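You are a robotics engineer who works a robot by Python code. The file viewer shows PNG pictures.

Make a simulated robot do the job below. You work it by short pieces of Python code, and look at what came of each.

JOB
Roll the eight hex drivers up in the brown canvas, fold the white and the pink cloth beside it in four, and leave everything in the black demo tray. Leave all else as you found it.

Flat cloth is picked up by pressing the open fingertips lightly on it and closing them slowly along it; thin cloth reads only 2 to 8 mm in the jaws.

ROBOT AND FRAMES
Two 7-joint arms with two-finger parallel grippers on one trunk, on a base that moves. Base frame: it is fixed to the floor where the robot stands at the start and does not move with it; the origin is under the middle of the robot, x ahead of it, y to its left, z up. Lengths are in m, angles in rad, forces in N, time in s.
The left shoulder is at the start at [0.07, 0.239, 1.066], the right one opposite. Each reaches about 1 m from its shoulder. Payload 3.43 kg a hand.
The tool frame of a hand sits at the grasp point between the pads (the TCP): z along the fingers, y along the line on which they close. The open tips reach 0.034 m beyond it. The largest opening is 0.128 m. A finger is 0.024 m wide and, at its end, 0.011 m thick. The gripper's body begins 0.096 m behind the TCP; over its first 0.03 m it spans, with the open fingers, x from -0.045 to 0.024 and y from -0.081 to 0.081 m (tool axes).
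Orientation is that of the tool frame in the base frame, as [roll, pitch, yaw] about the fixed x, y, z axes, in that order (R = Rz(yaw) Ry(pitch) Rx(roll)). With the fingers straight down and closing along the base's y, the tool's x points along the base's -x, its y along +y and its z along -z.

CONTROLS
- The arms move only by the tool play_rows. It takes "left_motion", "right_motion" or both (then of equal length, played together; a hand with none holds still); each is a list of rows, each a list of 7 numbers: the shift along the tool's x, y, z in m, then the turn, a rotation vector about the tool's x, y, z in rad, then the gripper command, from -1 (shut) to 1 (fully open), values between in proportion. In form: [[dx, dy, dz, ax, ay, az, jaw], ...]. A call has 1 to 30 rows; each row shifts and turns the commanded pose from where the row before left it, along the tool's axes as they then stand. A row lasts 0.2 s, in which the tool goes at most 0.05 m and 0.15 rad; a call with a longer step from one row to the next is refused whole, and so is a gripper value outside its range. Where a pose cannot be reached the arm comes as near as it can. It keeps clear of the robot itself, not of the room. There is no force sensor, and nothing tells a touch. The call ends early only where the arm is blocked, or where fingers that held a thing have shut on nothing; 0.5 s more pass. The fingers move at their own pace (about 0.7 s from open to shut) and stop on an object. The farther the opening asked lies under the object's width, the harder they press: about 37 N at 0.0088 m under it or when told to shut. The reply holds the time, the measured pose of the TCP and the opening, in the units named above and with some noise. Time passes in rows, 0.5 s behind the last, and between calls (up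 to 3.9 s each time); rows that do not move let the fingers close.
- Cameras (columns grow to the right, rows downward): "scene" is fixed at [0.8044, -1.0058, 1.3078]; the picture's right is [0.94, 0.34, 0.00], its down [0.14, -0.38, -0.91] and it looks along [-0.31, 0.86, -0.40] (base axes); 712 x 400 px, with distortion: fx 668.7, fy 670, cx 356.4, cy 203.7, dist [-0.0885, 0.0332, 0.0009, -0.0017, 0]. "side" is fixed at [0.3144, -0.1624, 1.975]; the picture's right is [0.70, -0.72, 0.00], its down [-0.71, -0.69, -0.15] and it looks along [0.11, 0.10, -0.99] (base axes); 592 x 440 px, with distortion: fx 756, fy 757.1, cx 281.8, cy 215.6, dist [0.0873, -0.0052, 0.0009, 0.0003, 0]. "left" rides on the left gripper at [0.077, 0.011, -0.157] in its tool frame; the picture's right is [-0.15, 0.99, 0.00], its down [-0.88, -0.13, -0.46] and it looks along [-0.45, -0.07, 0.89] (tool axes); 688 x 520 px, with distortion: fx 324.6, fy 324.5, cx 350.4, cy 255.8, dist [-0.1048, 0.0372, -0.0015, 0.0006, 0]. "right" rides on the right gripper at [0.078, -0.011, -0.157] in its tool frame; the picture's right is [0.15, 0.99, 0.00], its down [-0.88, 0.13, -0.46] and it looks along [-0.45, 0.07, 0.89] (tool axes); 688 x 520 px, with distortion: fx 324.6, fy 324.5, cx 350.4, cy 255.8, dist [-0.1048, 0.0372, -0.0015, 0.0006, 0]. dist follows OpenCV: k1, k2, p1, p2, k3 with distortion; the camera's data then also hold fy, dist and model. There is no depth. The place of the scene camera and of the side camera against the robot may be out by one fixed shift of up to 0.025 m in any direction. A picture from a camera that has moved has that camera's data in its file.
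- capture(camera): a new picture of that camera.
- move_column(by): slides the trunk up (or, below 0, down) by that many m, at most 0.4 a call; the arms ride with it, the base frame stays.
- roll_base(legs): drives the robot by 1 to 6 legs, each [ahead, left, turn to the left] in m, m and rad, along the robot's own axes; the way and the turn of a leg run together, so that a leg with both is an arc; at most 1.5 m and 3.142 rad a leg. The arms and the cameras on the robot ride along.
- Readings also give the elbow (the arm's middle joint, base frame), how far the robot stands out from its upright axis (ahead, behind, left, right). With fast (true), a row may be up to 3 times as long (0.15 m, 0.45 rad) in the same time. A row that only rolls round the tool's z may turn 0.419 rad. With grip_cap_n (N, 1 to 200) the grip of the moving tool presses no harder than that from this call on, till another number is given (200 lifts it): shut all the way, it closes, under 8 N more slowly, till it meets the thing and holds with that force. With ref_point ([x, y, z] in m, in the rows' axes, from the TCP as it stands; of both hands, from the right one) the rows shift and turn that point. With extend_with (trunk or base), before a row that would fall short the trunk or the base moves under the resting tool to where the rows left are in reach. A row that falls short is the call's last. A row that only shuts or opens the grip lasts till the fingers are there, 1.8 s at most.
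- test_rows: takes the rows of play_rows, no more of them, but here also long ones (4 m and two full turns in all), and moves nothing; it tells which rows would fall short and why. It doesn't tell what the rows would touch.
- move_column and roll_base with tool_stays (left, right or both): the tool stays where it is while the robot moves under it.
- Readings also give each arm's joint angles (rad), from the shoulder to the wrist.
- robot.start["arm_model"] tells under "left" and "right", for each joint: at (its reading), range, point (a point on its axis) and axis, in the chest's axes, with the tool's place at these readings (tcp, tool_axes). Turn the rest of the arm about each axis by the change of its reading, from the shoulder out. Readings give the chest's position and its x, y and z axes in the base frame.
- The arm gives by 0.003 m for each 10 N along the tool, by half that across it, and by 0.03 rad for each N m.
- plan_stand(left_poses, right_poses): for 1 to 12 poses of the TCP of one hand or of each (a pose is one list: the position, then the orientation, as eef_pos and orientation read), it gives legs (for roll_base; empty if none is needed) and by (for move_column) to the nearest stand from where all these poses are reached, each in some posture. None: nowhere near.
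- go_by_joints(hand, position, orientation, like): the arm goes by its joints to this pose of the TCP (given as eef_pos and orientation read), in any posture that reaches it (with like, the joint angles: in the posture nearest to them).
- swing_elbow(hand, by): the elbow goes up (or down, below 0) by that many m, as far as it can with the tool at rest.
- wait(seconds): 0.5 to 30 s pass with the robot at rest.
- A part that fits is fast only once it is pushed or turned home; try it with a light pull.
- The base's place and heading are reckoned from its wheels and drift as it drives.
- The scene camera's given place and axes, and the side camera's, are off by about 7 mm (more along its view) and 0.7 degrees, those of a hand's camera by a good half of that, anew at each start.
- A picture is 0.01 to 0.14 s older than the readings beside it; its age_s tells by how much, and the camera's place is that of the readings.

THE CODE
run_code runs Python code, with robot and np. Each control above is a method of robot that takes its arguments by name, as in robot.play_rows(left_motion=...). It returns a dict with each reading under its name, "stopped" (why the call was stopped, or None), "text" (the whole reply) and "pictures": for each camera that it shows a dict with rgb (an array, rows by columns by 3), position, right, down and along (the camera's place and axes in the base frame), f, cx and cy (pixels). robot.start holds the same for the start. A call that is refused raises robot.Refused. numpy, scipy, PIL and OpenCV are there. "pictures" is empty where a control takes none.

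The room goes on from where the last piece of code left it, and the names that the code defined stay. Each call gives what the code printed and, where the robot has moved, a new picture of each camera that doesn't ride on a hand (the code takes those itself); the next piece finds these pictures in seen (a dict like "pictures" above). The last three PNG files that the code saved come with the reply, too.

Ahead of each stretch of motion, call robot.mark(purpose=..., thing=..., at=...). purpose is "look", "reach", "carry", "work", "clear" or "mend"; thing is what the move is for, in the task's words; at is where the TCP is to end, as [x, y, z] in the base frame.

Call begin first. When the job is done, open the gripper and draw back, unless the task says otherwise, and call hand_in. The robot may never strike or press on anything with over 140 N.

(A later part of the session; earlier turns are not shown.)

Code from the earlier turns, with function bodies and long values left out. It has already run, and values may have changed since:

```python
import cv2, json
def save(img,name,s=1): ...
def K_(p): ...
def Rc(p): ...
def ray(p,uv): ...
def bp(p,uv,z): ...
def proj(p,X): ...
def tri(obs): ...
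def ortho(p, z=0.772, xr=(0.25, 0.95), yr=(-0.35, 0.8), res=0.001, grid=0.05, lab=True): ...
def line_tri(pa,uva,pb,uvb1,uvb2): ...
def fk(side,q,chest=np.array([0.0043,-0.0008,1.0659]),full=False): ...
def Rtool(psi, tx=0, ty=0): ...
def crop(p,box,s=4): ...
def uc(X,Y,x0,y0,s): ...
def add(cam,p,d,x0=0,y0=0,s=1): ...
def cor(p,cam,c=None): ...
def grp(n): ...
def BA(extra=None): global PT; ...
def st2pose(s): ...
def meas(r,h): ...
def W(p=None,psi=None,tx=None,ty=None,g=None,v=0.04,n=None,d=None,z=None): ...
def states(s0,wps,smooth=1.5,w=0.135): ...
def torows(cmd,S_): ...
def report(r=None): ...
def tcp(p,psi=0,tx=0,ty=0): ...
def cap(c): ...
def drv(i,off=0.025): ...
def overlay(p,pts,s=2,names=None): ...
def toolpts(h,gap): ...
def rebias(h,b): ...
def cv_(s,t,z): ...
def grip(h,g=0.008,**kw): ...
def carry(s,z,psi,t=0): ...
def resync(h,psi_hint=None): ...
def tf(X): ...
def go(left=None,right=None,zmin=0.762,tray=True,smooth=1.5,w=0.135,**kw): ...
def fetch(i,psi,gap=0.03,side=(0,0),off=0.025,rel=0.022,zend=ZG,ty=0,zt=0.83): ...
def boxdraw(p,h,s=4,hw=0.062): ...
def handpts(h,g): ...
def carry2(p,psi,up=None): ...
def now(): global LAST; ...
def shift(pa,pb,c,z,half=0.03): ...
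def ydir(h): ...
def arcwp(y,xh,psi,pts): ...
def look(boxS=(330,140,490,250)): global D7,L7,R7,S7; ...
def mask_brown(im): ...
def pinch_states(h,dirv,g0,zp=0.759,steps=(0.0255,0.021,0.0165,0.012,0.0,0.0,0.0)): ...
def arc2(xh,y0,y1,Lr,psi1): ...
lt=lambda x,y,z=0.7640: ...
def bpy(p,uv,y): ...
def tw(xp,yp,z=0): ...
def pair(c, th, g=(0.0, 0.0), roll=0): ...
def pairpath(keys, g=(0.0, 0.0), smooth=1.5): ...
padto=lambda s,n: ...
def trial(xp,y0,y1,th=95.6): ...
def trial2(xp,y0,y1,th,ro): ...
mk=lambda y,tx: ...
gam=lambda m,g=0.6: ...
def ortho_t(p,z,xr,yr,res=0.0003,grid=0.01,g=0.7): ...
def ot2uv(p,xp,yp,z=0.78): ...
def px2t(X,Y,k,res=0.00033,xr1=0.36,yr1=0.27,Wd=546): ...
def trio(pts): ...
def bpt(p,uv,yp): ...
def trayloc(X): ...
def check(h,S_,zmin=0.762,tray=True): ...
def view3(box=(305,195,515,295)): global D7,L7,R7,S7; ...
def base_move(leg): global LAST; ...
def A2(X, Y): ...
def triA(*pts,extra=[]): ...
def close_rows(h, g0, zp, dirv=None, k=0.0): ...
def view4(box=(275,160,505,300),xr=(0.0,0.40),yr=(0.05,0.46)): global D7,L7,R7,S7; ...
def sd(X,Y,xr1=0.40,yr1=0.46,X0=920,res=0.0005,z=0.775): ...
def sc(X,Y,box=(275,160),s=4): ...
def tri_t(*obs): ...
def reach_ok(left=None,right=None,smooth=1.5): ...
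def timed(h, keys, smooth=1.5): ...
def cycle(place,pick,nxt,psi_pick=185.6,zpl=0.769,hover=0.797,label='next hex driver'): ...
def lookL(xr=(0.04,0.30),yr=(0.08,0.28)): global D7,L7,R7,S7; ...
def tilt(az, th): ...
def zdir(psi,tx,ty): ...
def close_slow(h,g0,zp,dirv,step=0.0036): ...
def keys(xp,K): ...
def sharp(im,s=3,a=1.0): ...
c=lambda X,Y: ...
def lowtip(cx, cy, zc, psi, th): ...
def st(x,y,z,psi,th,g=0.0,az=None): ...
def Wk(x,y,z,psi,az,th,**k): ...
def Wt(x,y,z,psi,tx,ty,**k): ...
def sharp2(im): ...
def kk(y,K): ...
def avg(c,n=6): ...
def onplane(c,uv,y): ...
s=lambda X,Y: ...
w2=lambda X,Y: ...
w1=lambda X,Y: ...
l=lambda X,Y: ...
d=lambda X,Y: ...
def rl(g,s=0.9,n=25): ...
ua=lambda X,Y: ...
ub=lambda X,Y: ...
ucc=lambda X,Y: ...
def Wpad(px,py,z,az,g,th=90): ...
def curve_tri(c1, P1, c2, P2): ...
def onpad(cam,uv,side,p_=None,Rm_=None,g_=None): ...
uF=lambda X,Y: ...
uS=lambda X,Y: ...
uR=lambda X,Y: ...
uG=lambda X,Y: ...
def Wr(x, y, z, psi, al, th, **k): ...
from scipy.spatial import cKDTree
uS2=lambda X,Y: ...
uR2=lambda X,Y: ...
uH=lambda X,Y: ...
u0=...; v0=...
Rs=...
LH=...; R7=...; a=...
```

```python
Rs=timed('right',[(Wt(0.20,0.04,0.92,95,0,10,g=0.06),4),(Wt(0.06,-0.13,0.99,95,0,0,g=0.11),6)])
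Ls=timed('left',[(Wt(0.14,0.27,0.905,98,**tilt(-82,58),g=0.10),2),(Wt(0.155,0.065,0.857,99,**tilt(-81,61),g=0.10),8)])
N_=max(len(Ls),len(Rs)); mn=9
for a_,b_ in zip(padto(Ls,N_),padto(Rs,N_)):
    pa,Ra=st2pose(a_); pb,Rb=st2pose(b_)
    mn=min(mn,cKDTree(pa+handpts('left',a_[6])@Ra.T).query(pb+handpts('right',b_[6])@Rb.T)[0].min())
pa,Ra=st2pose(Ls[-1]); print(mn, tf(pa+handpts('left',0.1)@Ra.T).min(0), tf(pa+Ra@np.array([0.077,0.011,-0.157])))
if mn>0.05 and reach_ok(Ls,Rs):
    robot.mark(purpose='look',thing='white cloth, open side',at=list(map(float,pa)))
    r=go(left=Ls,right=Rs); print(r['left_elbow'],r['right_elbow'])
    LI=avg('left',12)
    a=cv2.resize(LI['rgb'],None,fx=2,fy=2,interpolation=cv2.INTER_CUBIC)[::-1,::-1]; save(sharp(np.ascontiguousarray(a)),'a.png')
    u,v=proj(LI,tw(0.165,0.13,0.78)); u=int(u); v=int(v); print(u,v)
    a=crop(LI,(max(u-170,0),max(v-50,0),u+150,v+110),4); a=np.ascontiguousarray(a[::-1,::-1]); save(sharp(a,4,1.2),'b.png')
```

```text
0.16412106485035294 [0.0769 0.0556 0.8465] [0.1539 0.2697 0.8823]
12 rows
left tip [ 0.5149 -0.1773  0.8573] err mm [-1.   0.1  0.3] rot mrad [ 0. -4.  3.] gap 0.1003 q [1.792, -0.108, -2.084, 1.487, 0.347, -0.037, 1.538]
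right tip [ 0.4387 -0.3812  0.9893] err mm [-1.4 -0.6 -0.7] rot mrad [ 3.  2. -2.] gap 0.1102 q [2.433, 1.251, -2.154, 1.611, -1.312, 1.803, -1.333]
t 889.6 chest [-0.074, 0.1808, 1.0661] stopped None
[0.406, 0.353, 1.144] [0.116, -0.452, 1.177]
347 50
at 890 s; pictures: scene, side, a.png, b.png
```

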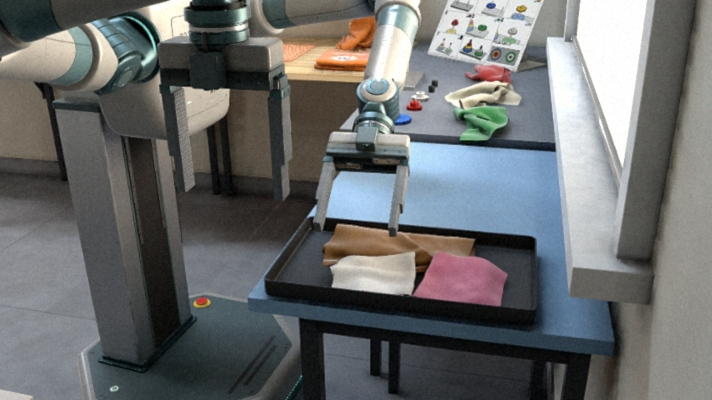

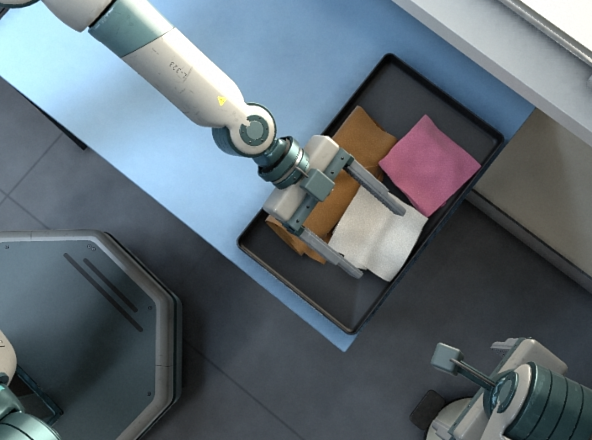

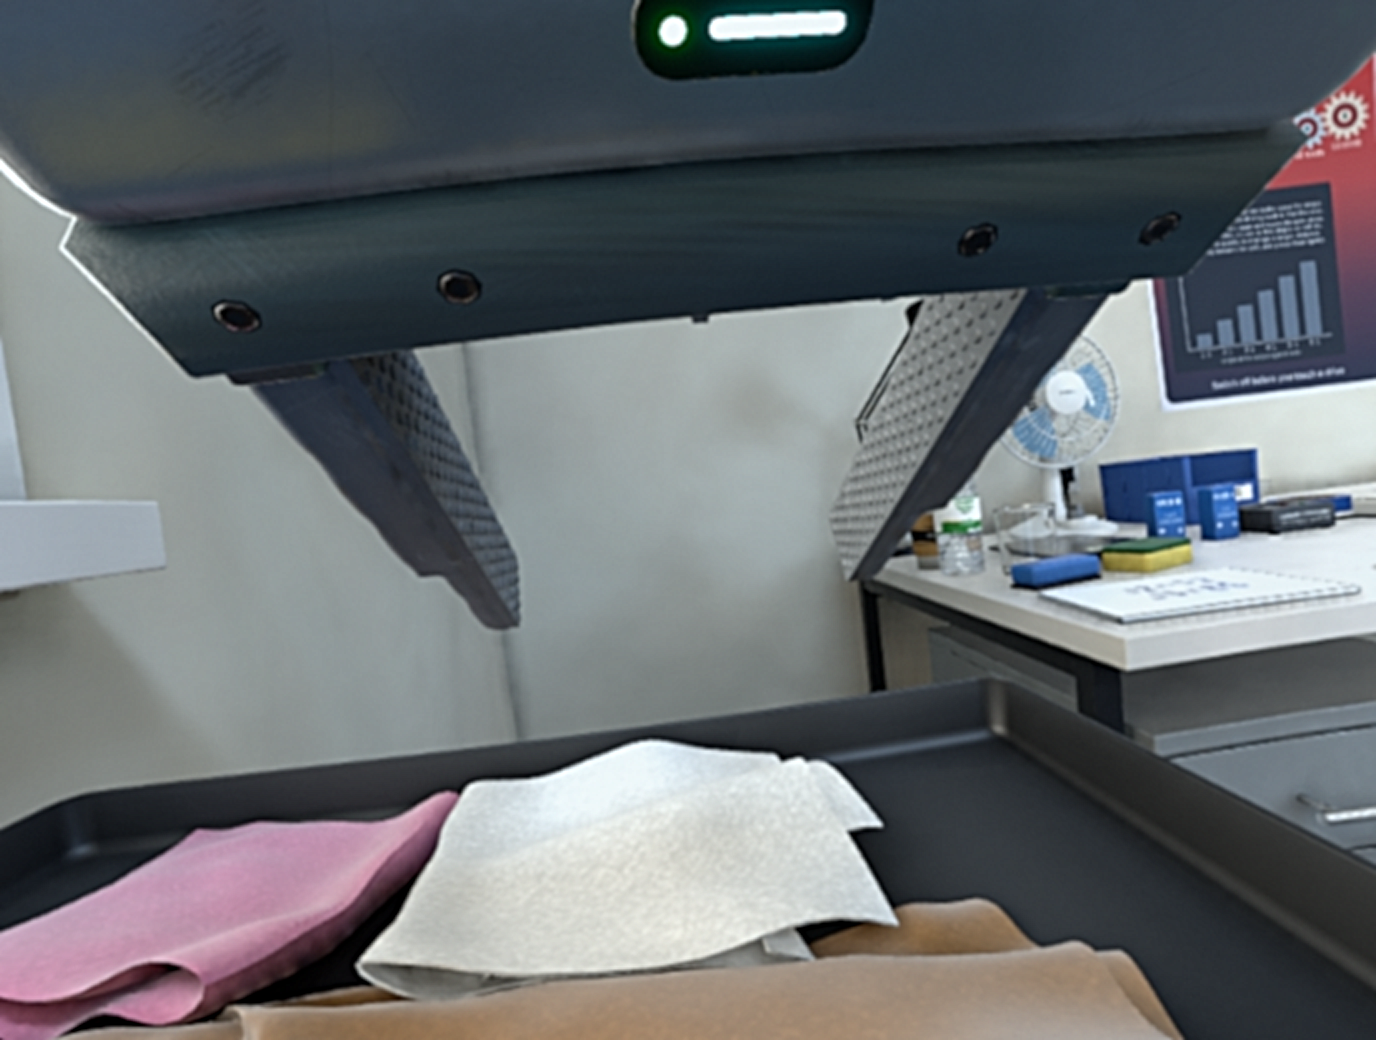

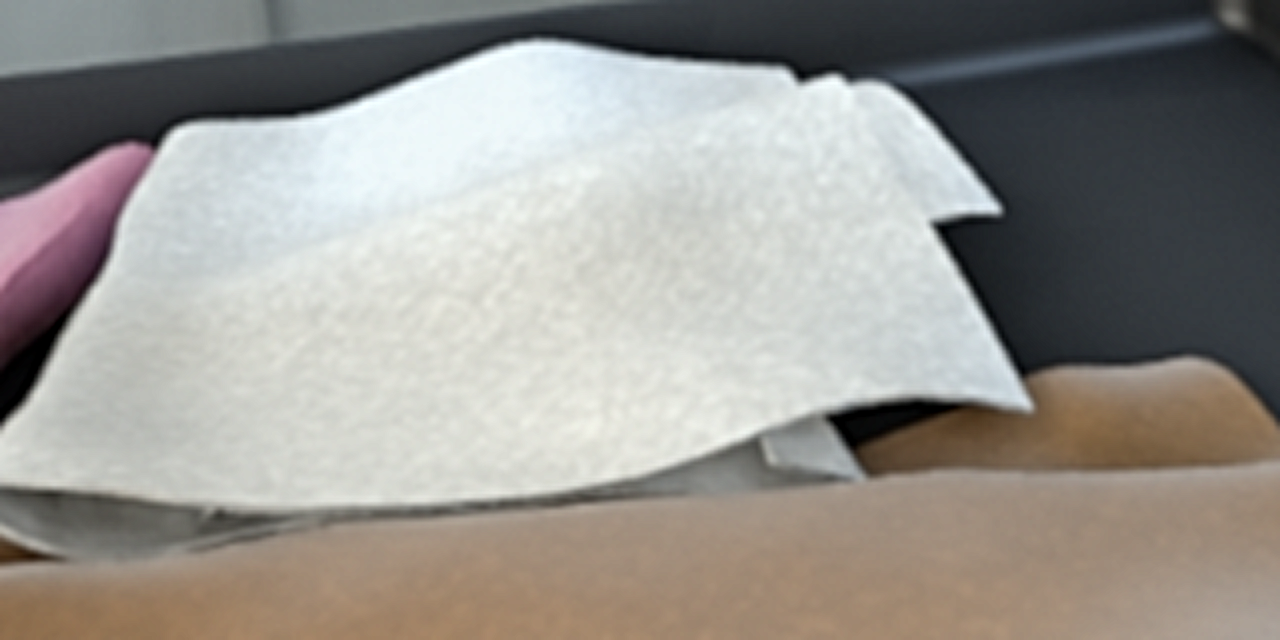

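```python
uI=lambda X,Y:(u+150-X/4-0.5,v+110-Y/4-0.5)
for nm,c_,z in [('T1',(1030,410),0.775),('B1',(1000,212),0.765),('B2',(770,465),0.776),('T2',(865,478),0.77)]:
    print(nm,tf(bp(LI,uI(*c_),z)).round(3))
Ls=timed('left',[(Wt(0.16,0.20,0.93,98,**tilt(-82,48),g=0.11),5),(Wt(0.18,0.52,1.00,96,**tilt(-84,15),g=0.11),9)])
print(check('left',Ls)[:2])
if reach_ok(Ls):
    robot.mark(purpose='clear',thing='black demo tray',at=list(map(float,st2pose(Ls[-1])[0])))
    r=go(left=Ls); print(r['left_elbow'],r['right_elbow'])
    S7=avg('scene',8); D7=avg('side',8)
    save(ortho_t(D7,0.772,(-0.01,0.45),(-0.03,0.28),0.0004,grid=0.02,g=0.8),'a.png')
    save(sharp(crop(S7,(240,190,570,340),4),4),'c.png')
    st0=robot.start['pictures']
    save(np.vstack([st0['scene']['rgb'],S7['rgb']]),'b.png',1.5)
```

```text
T1 [0.115 0.13  0.775]
B1 [0.099 0.068 0.765]
B2 [0.146 0.133 0.776]
T2 [0.135 0.13  0.77 ]
[]
16 rows
left tip [0.4952 0.2785 0.9993] err mm [-1.3  0.8 -0.7] rot mrad [-5. -7.  1.] gap 0.1096 q [2.573, 0.304, -2.562, 1.791, -0.386, 0.878, 2.251]
right tip [ 0.4387 -0.3815  0.989 ] err mm [-1.4 -0.9 -1. ] rot mrad [ 3.  2. -2.] gap 0.1102 q [2.431, 1.251, -2.154, 1.607, -1.314, 1.803, -1.337]
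t 893.2 chest [-0.0744, 0.1819, 1.0659] stopped None
[0.235, 0.537, 1.4] [0.116, -0.452, 1.176]
at 893 s; pictures: scene, side, a.png, c.png, b.png
```

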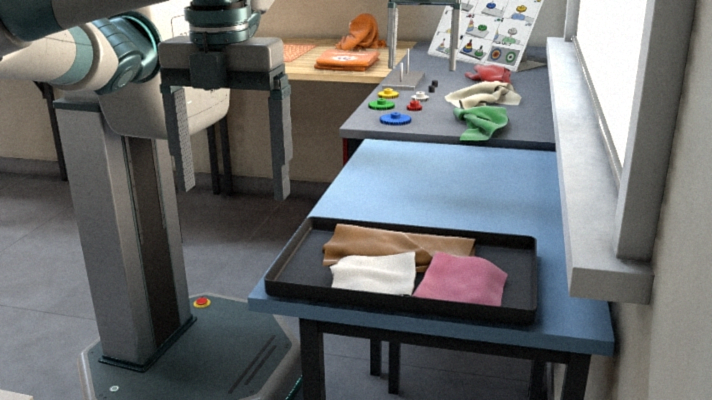

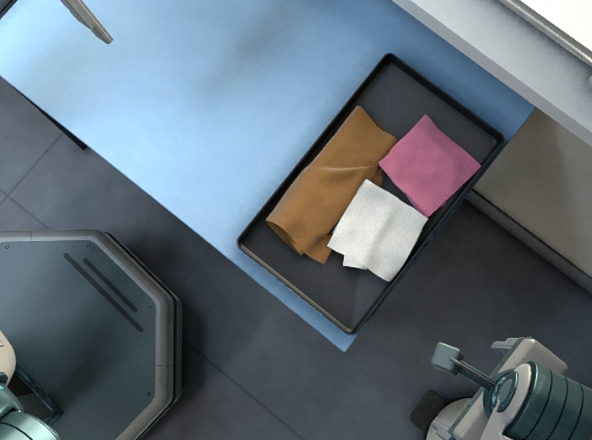

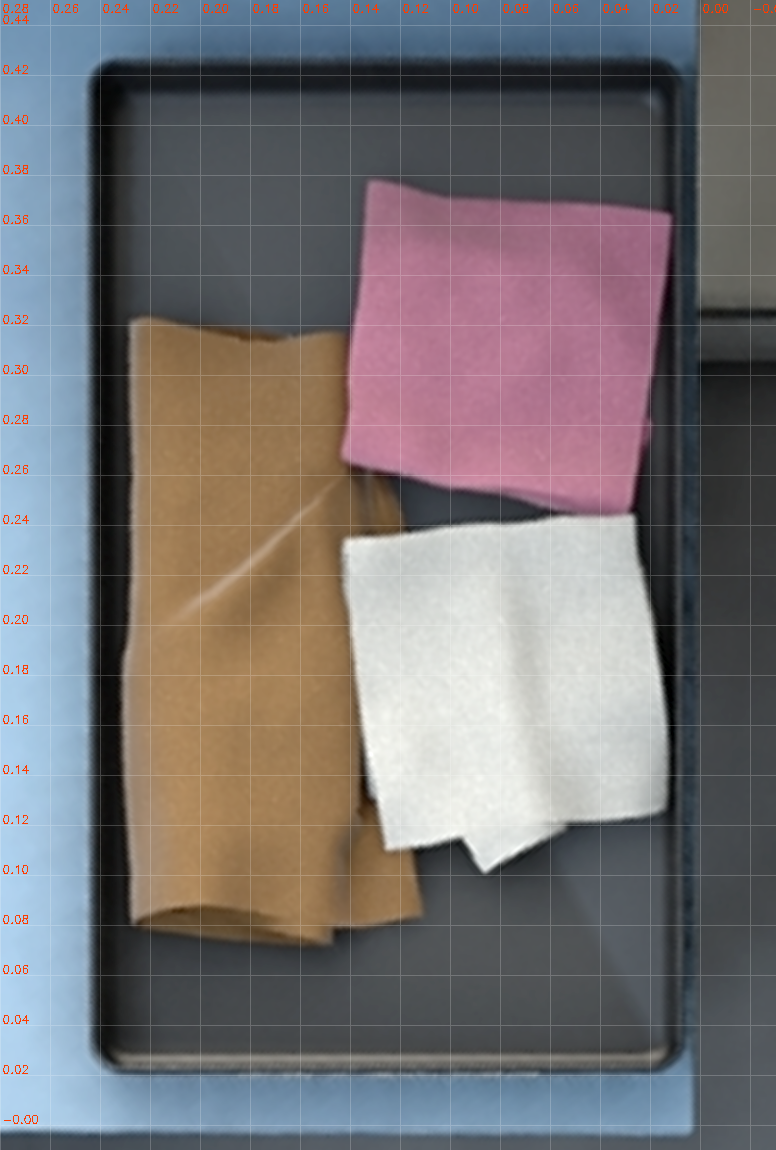

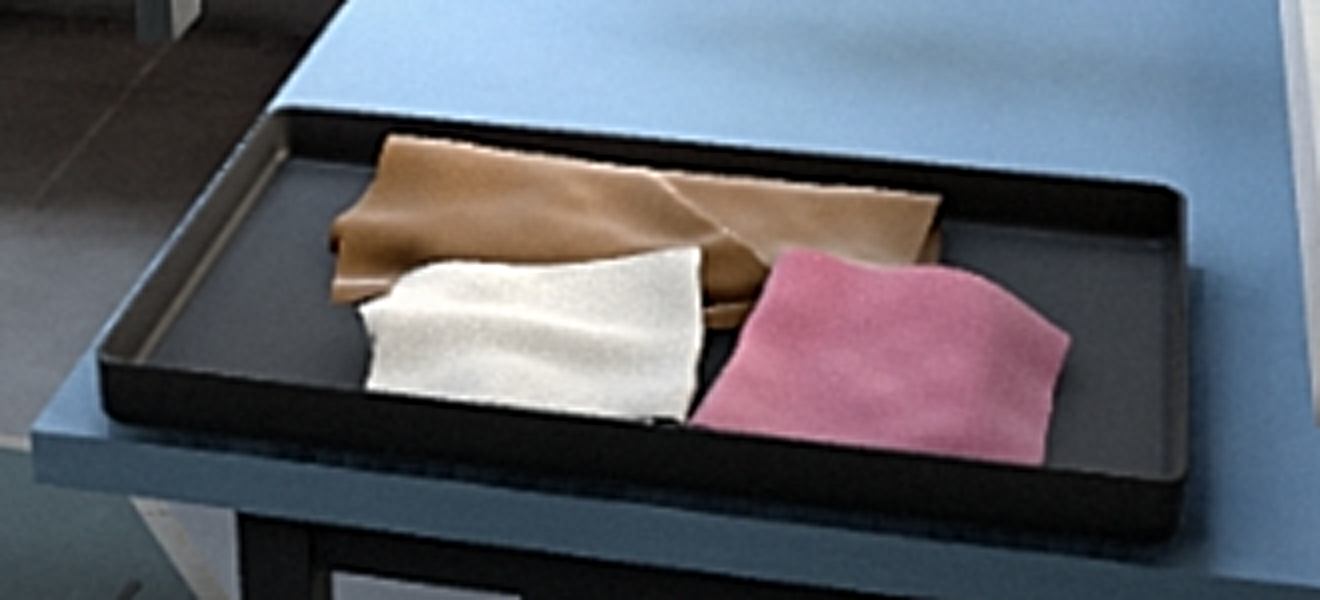

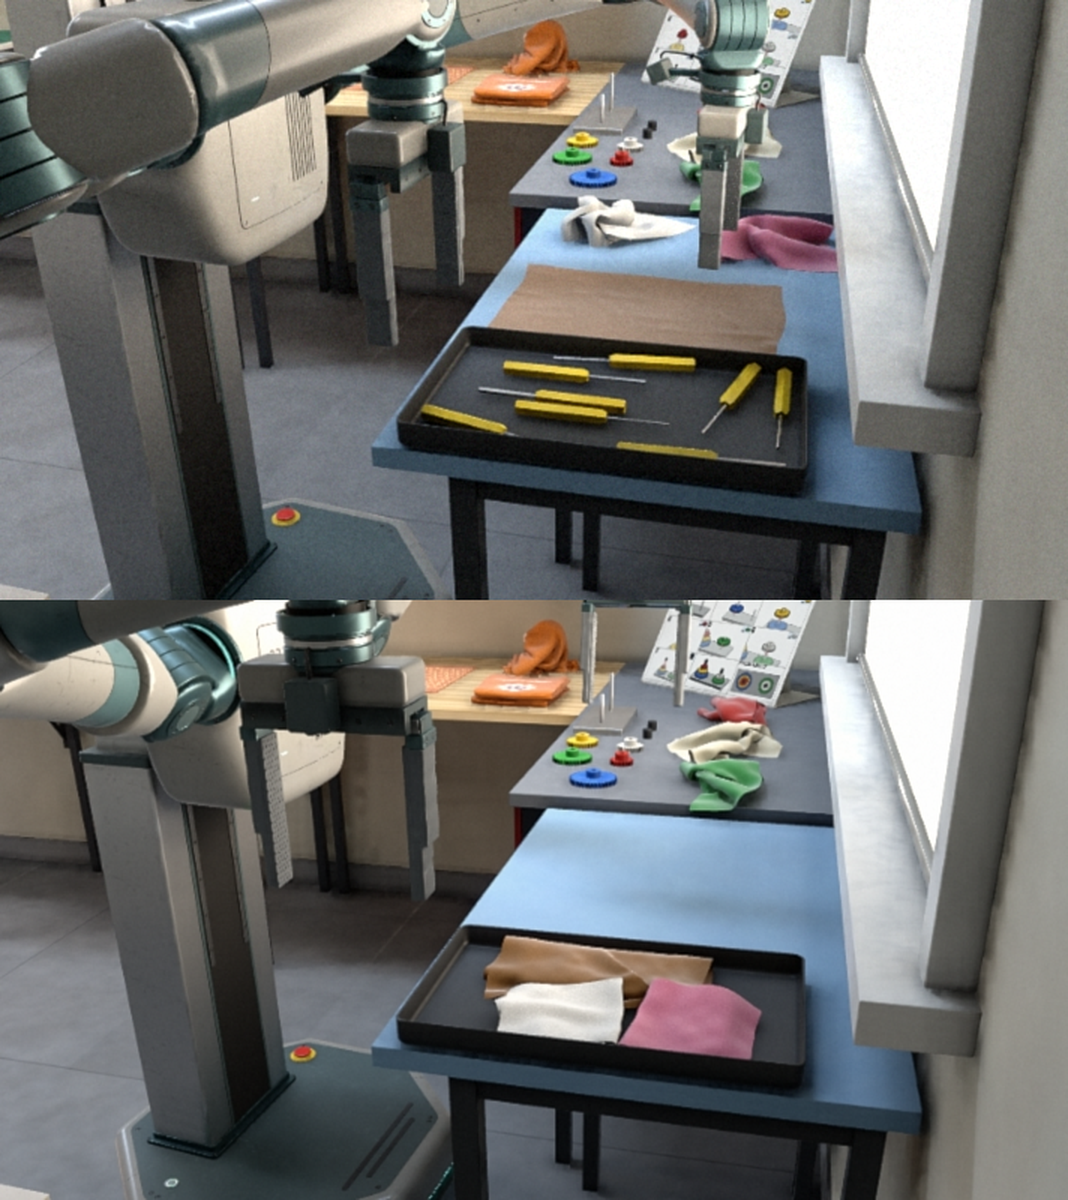

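Request:
hand_in()

```text
Handed in.
```

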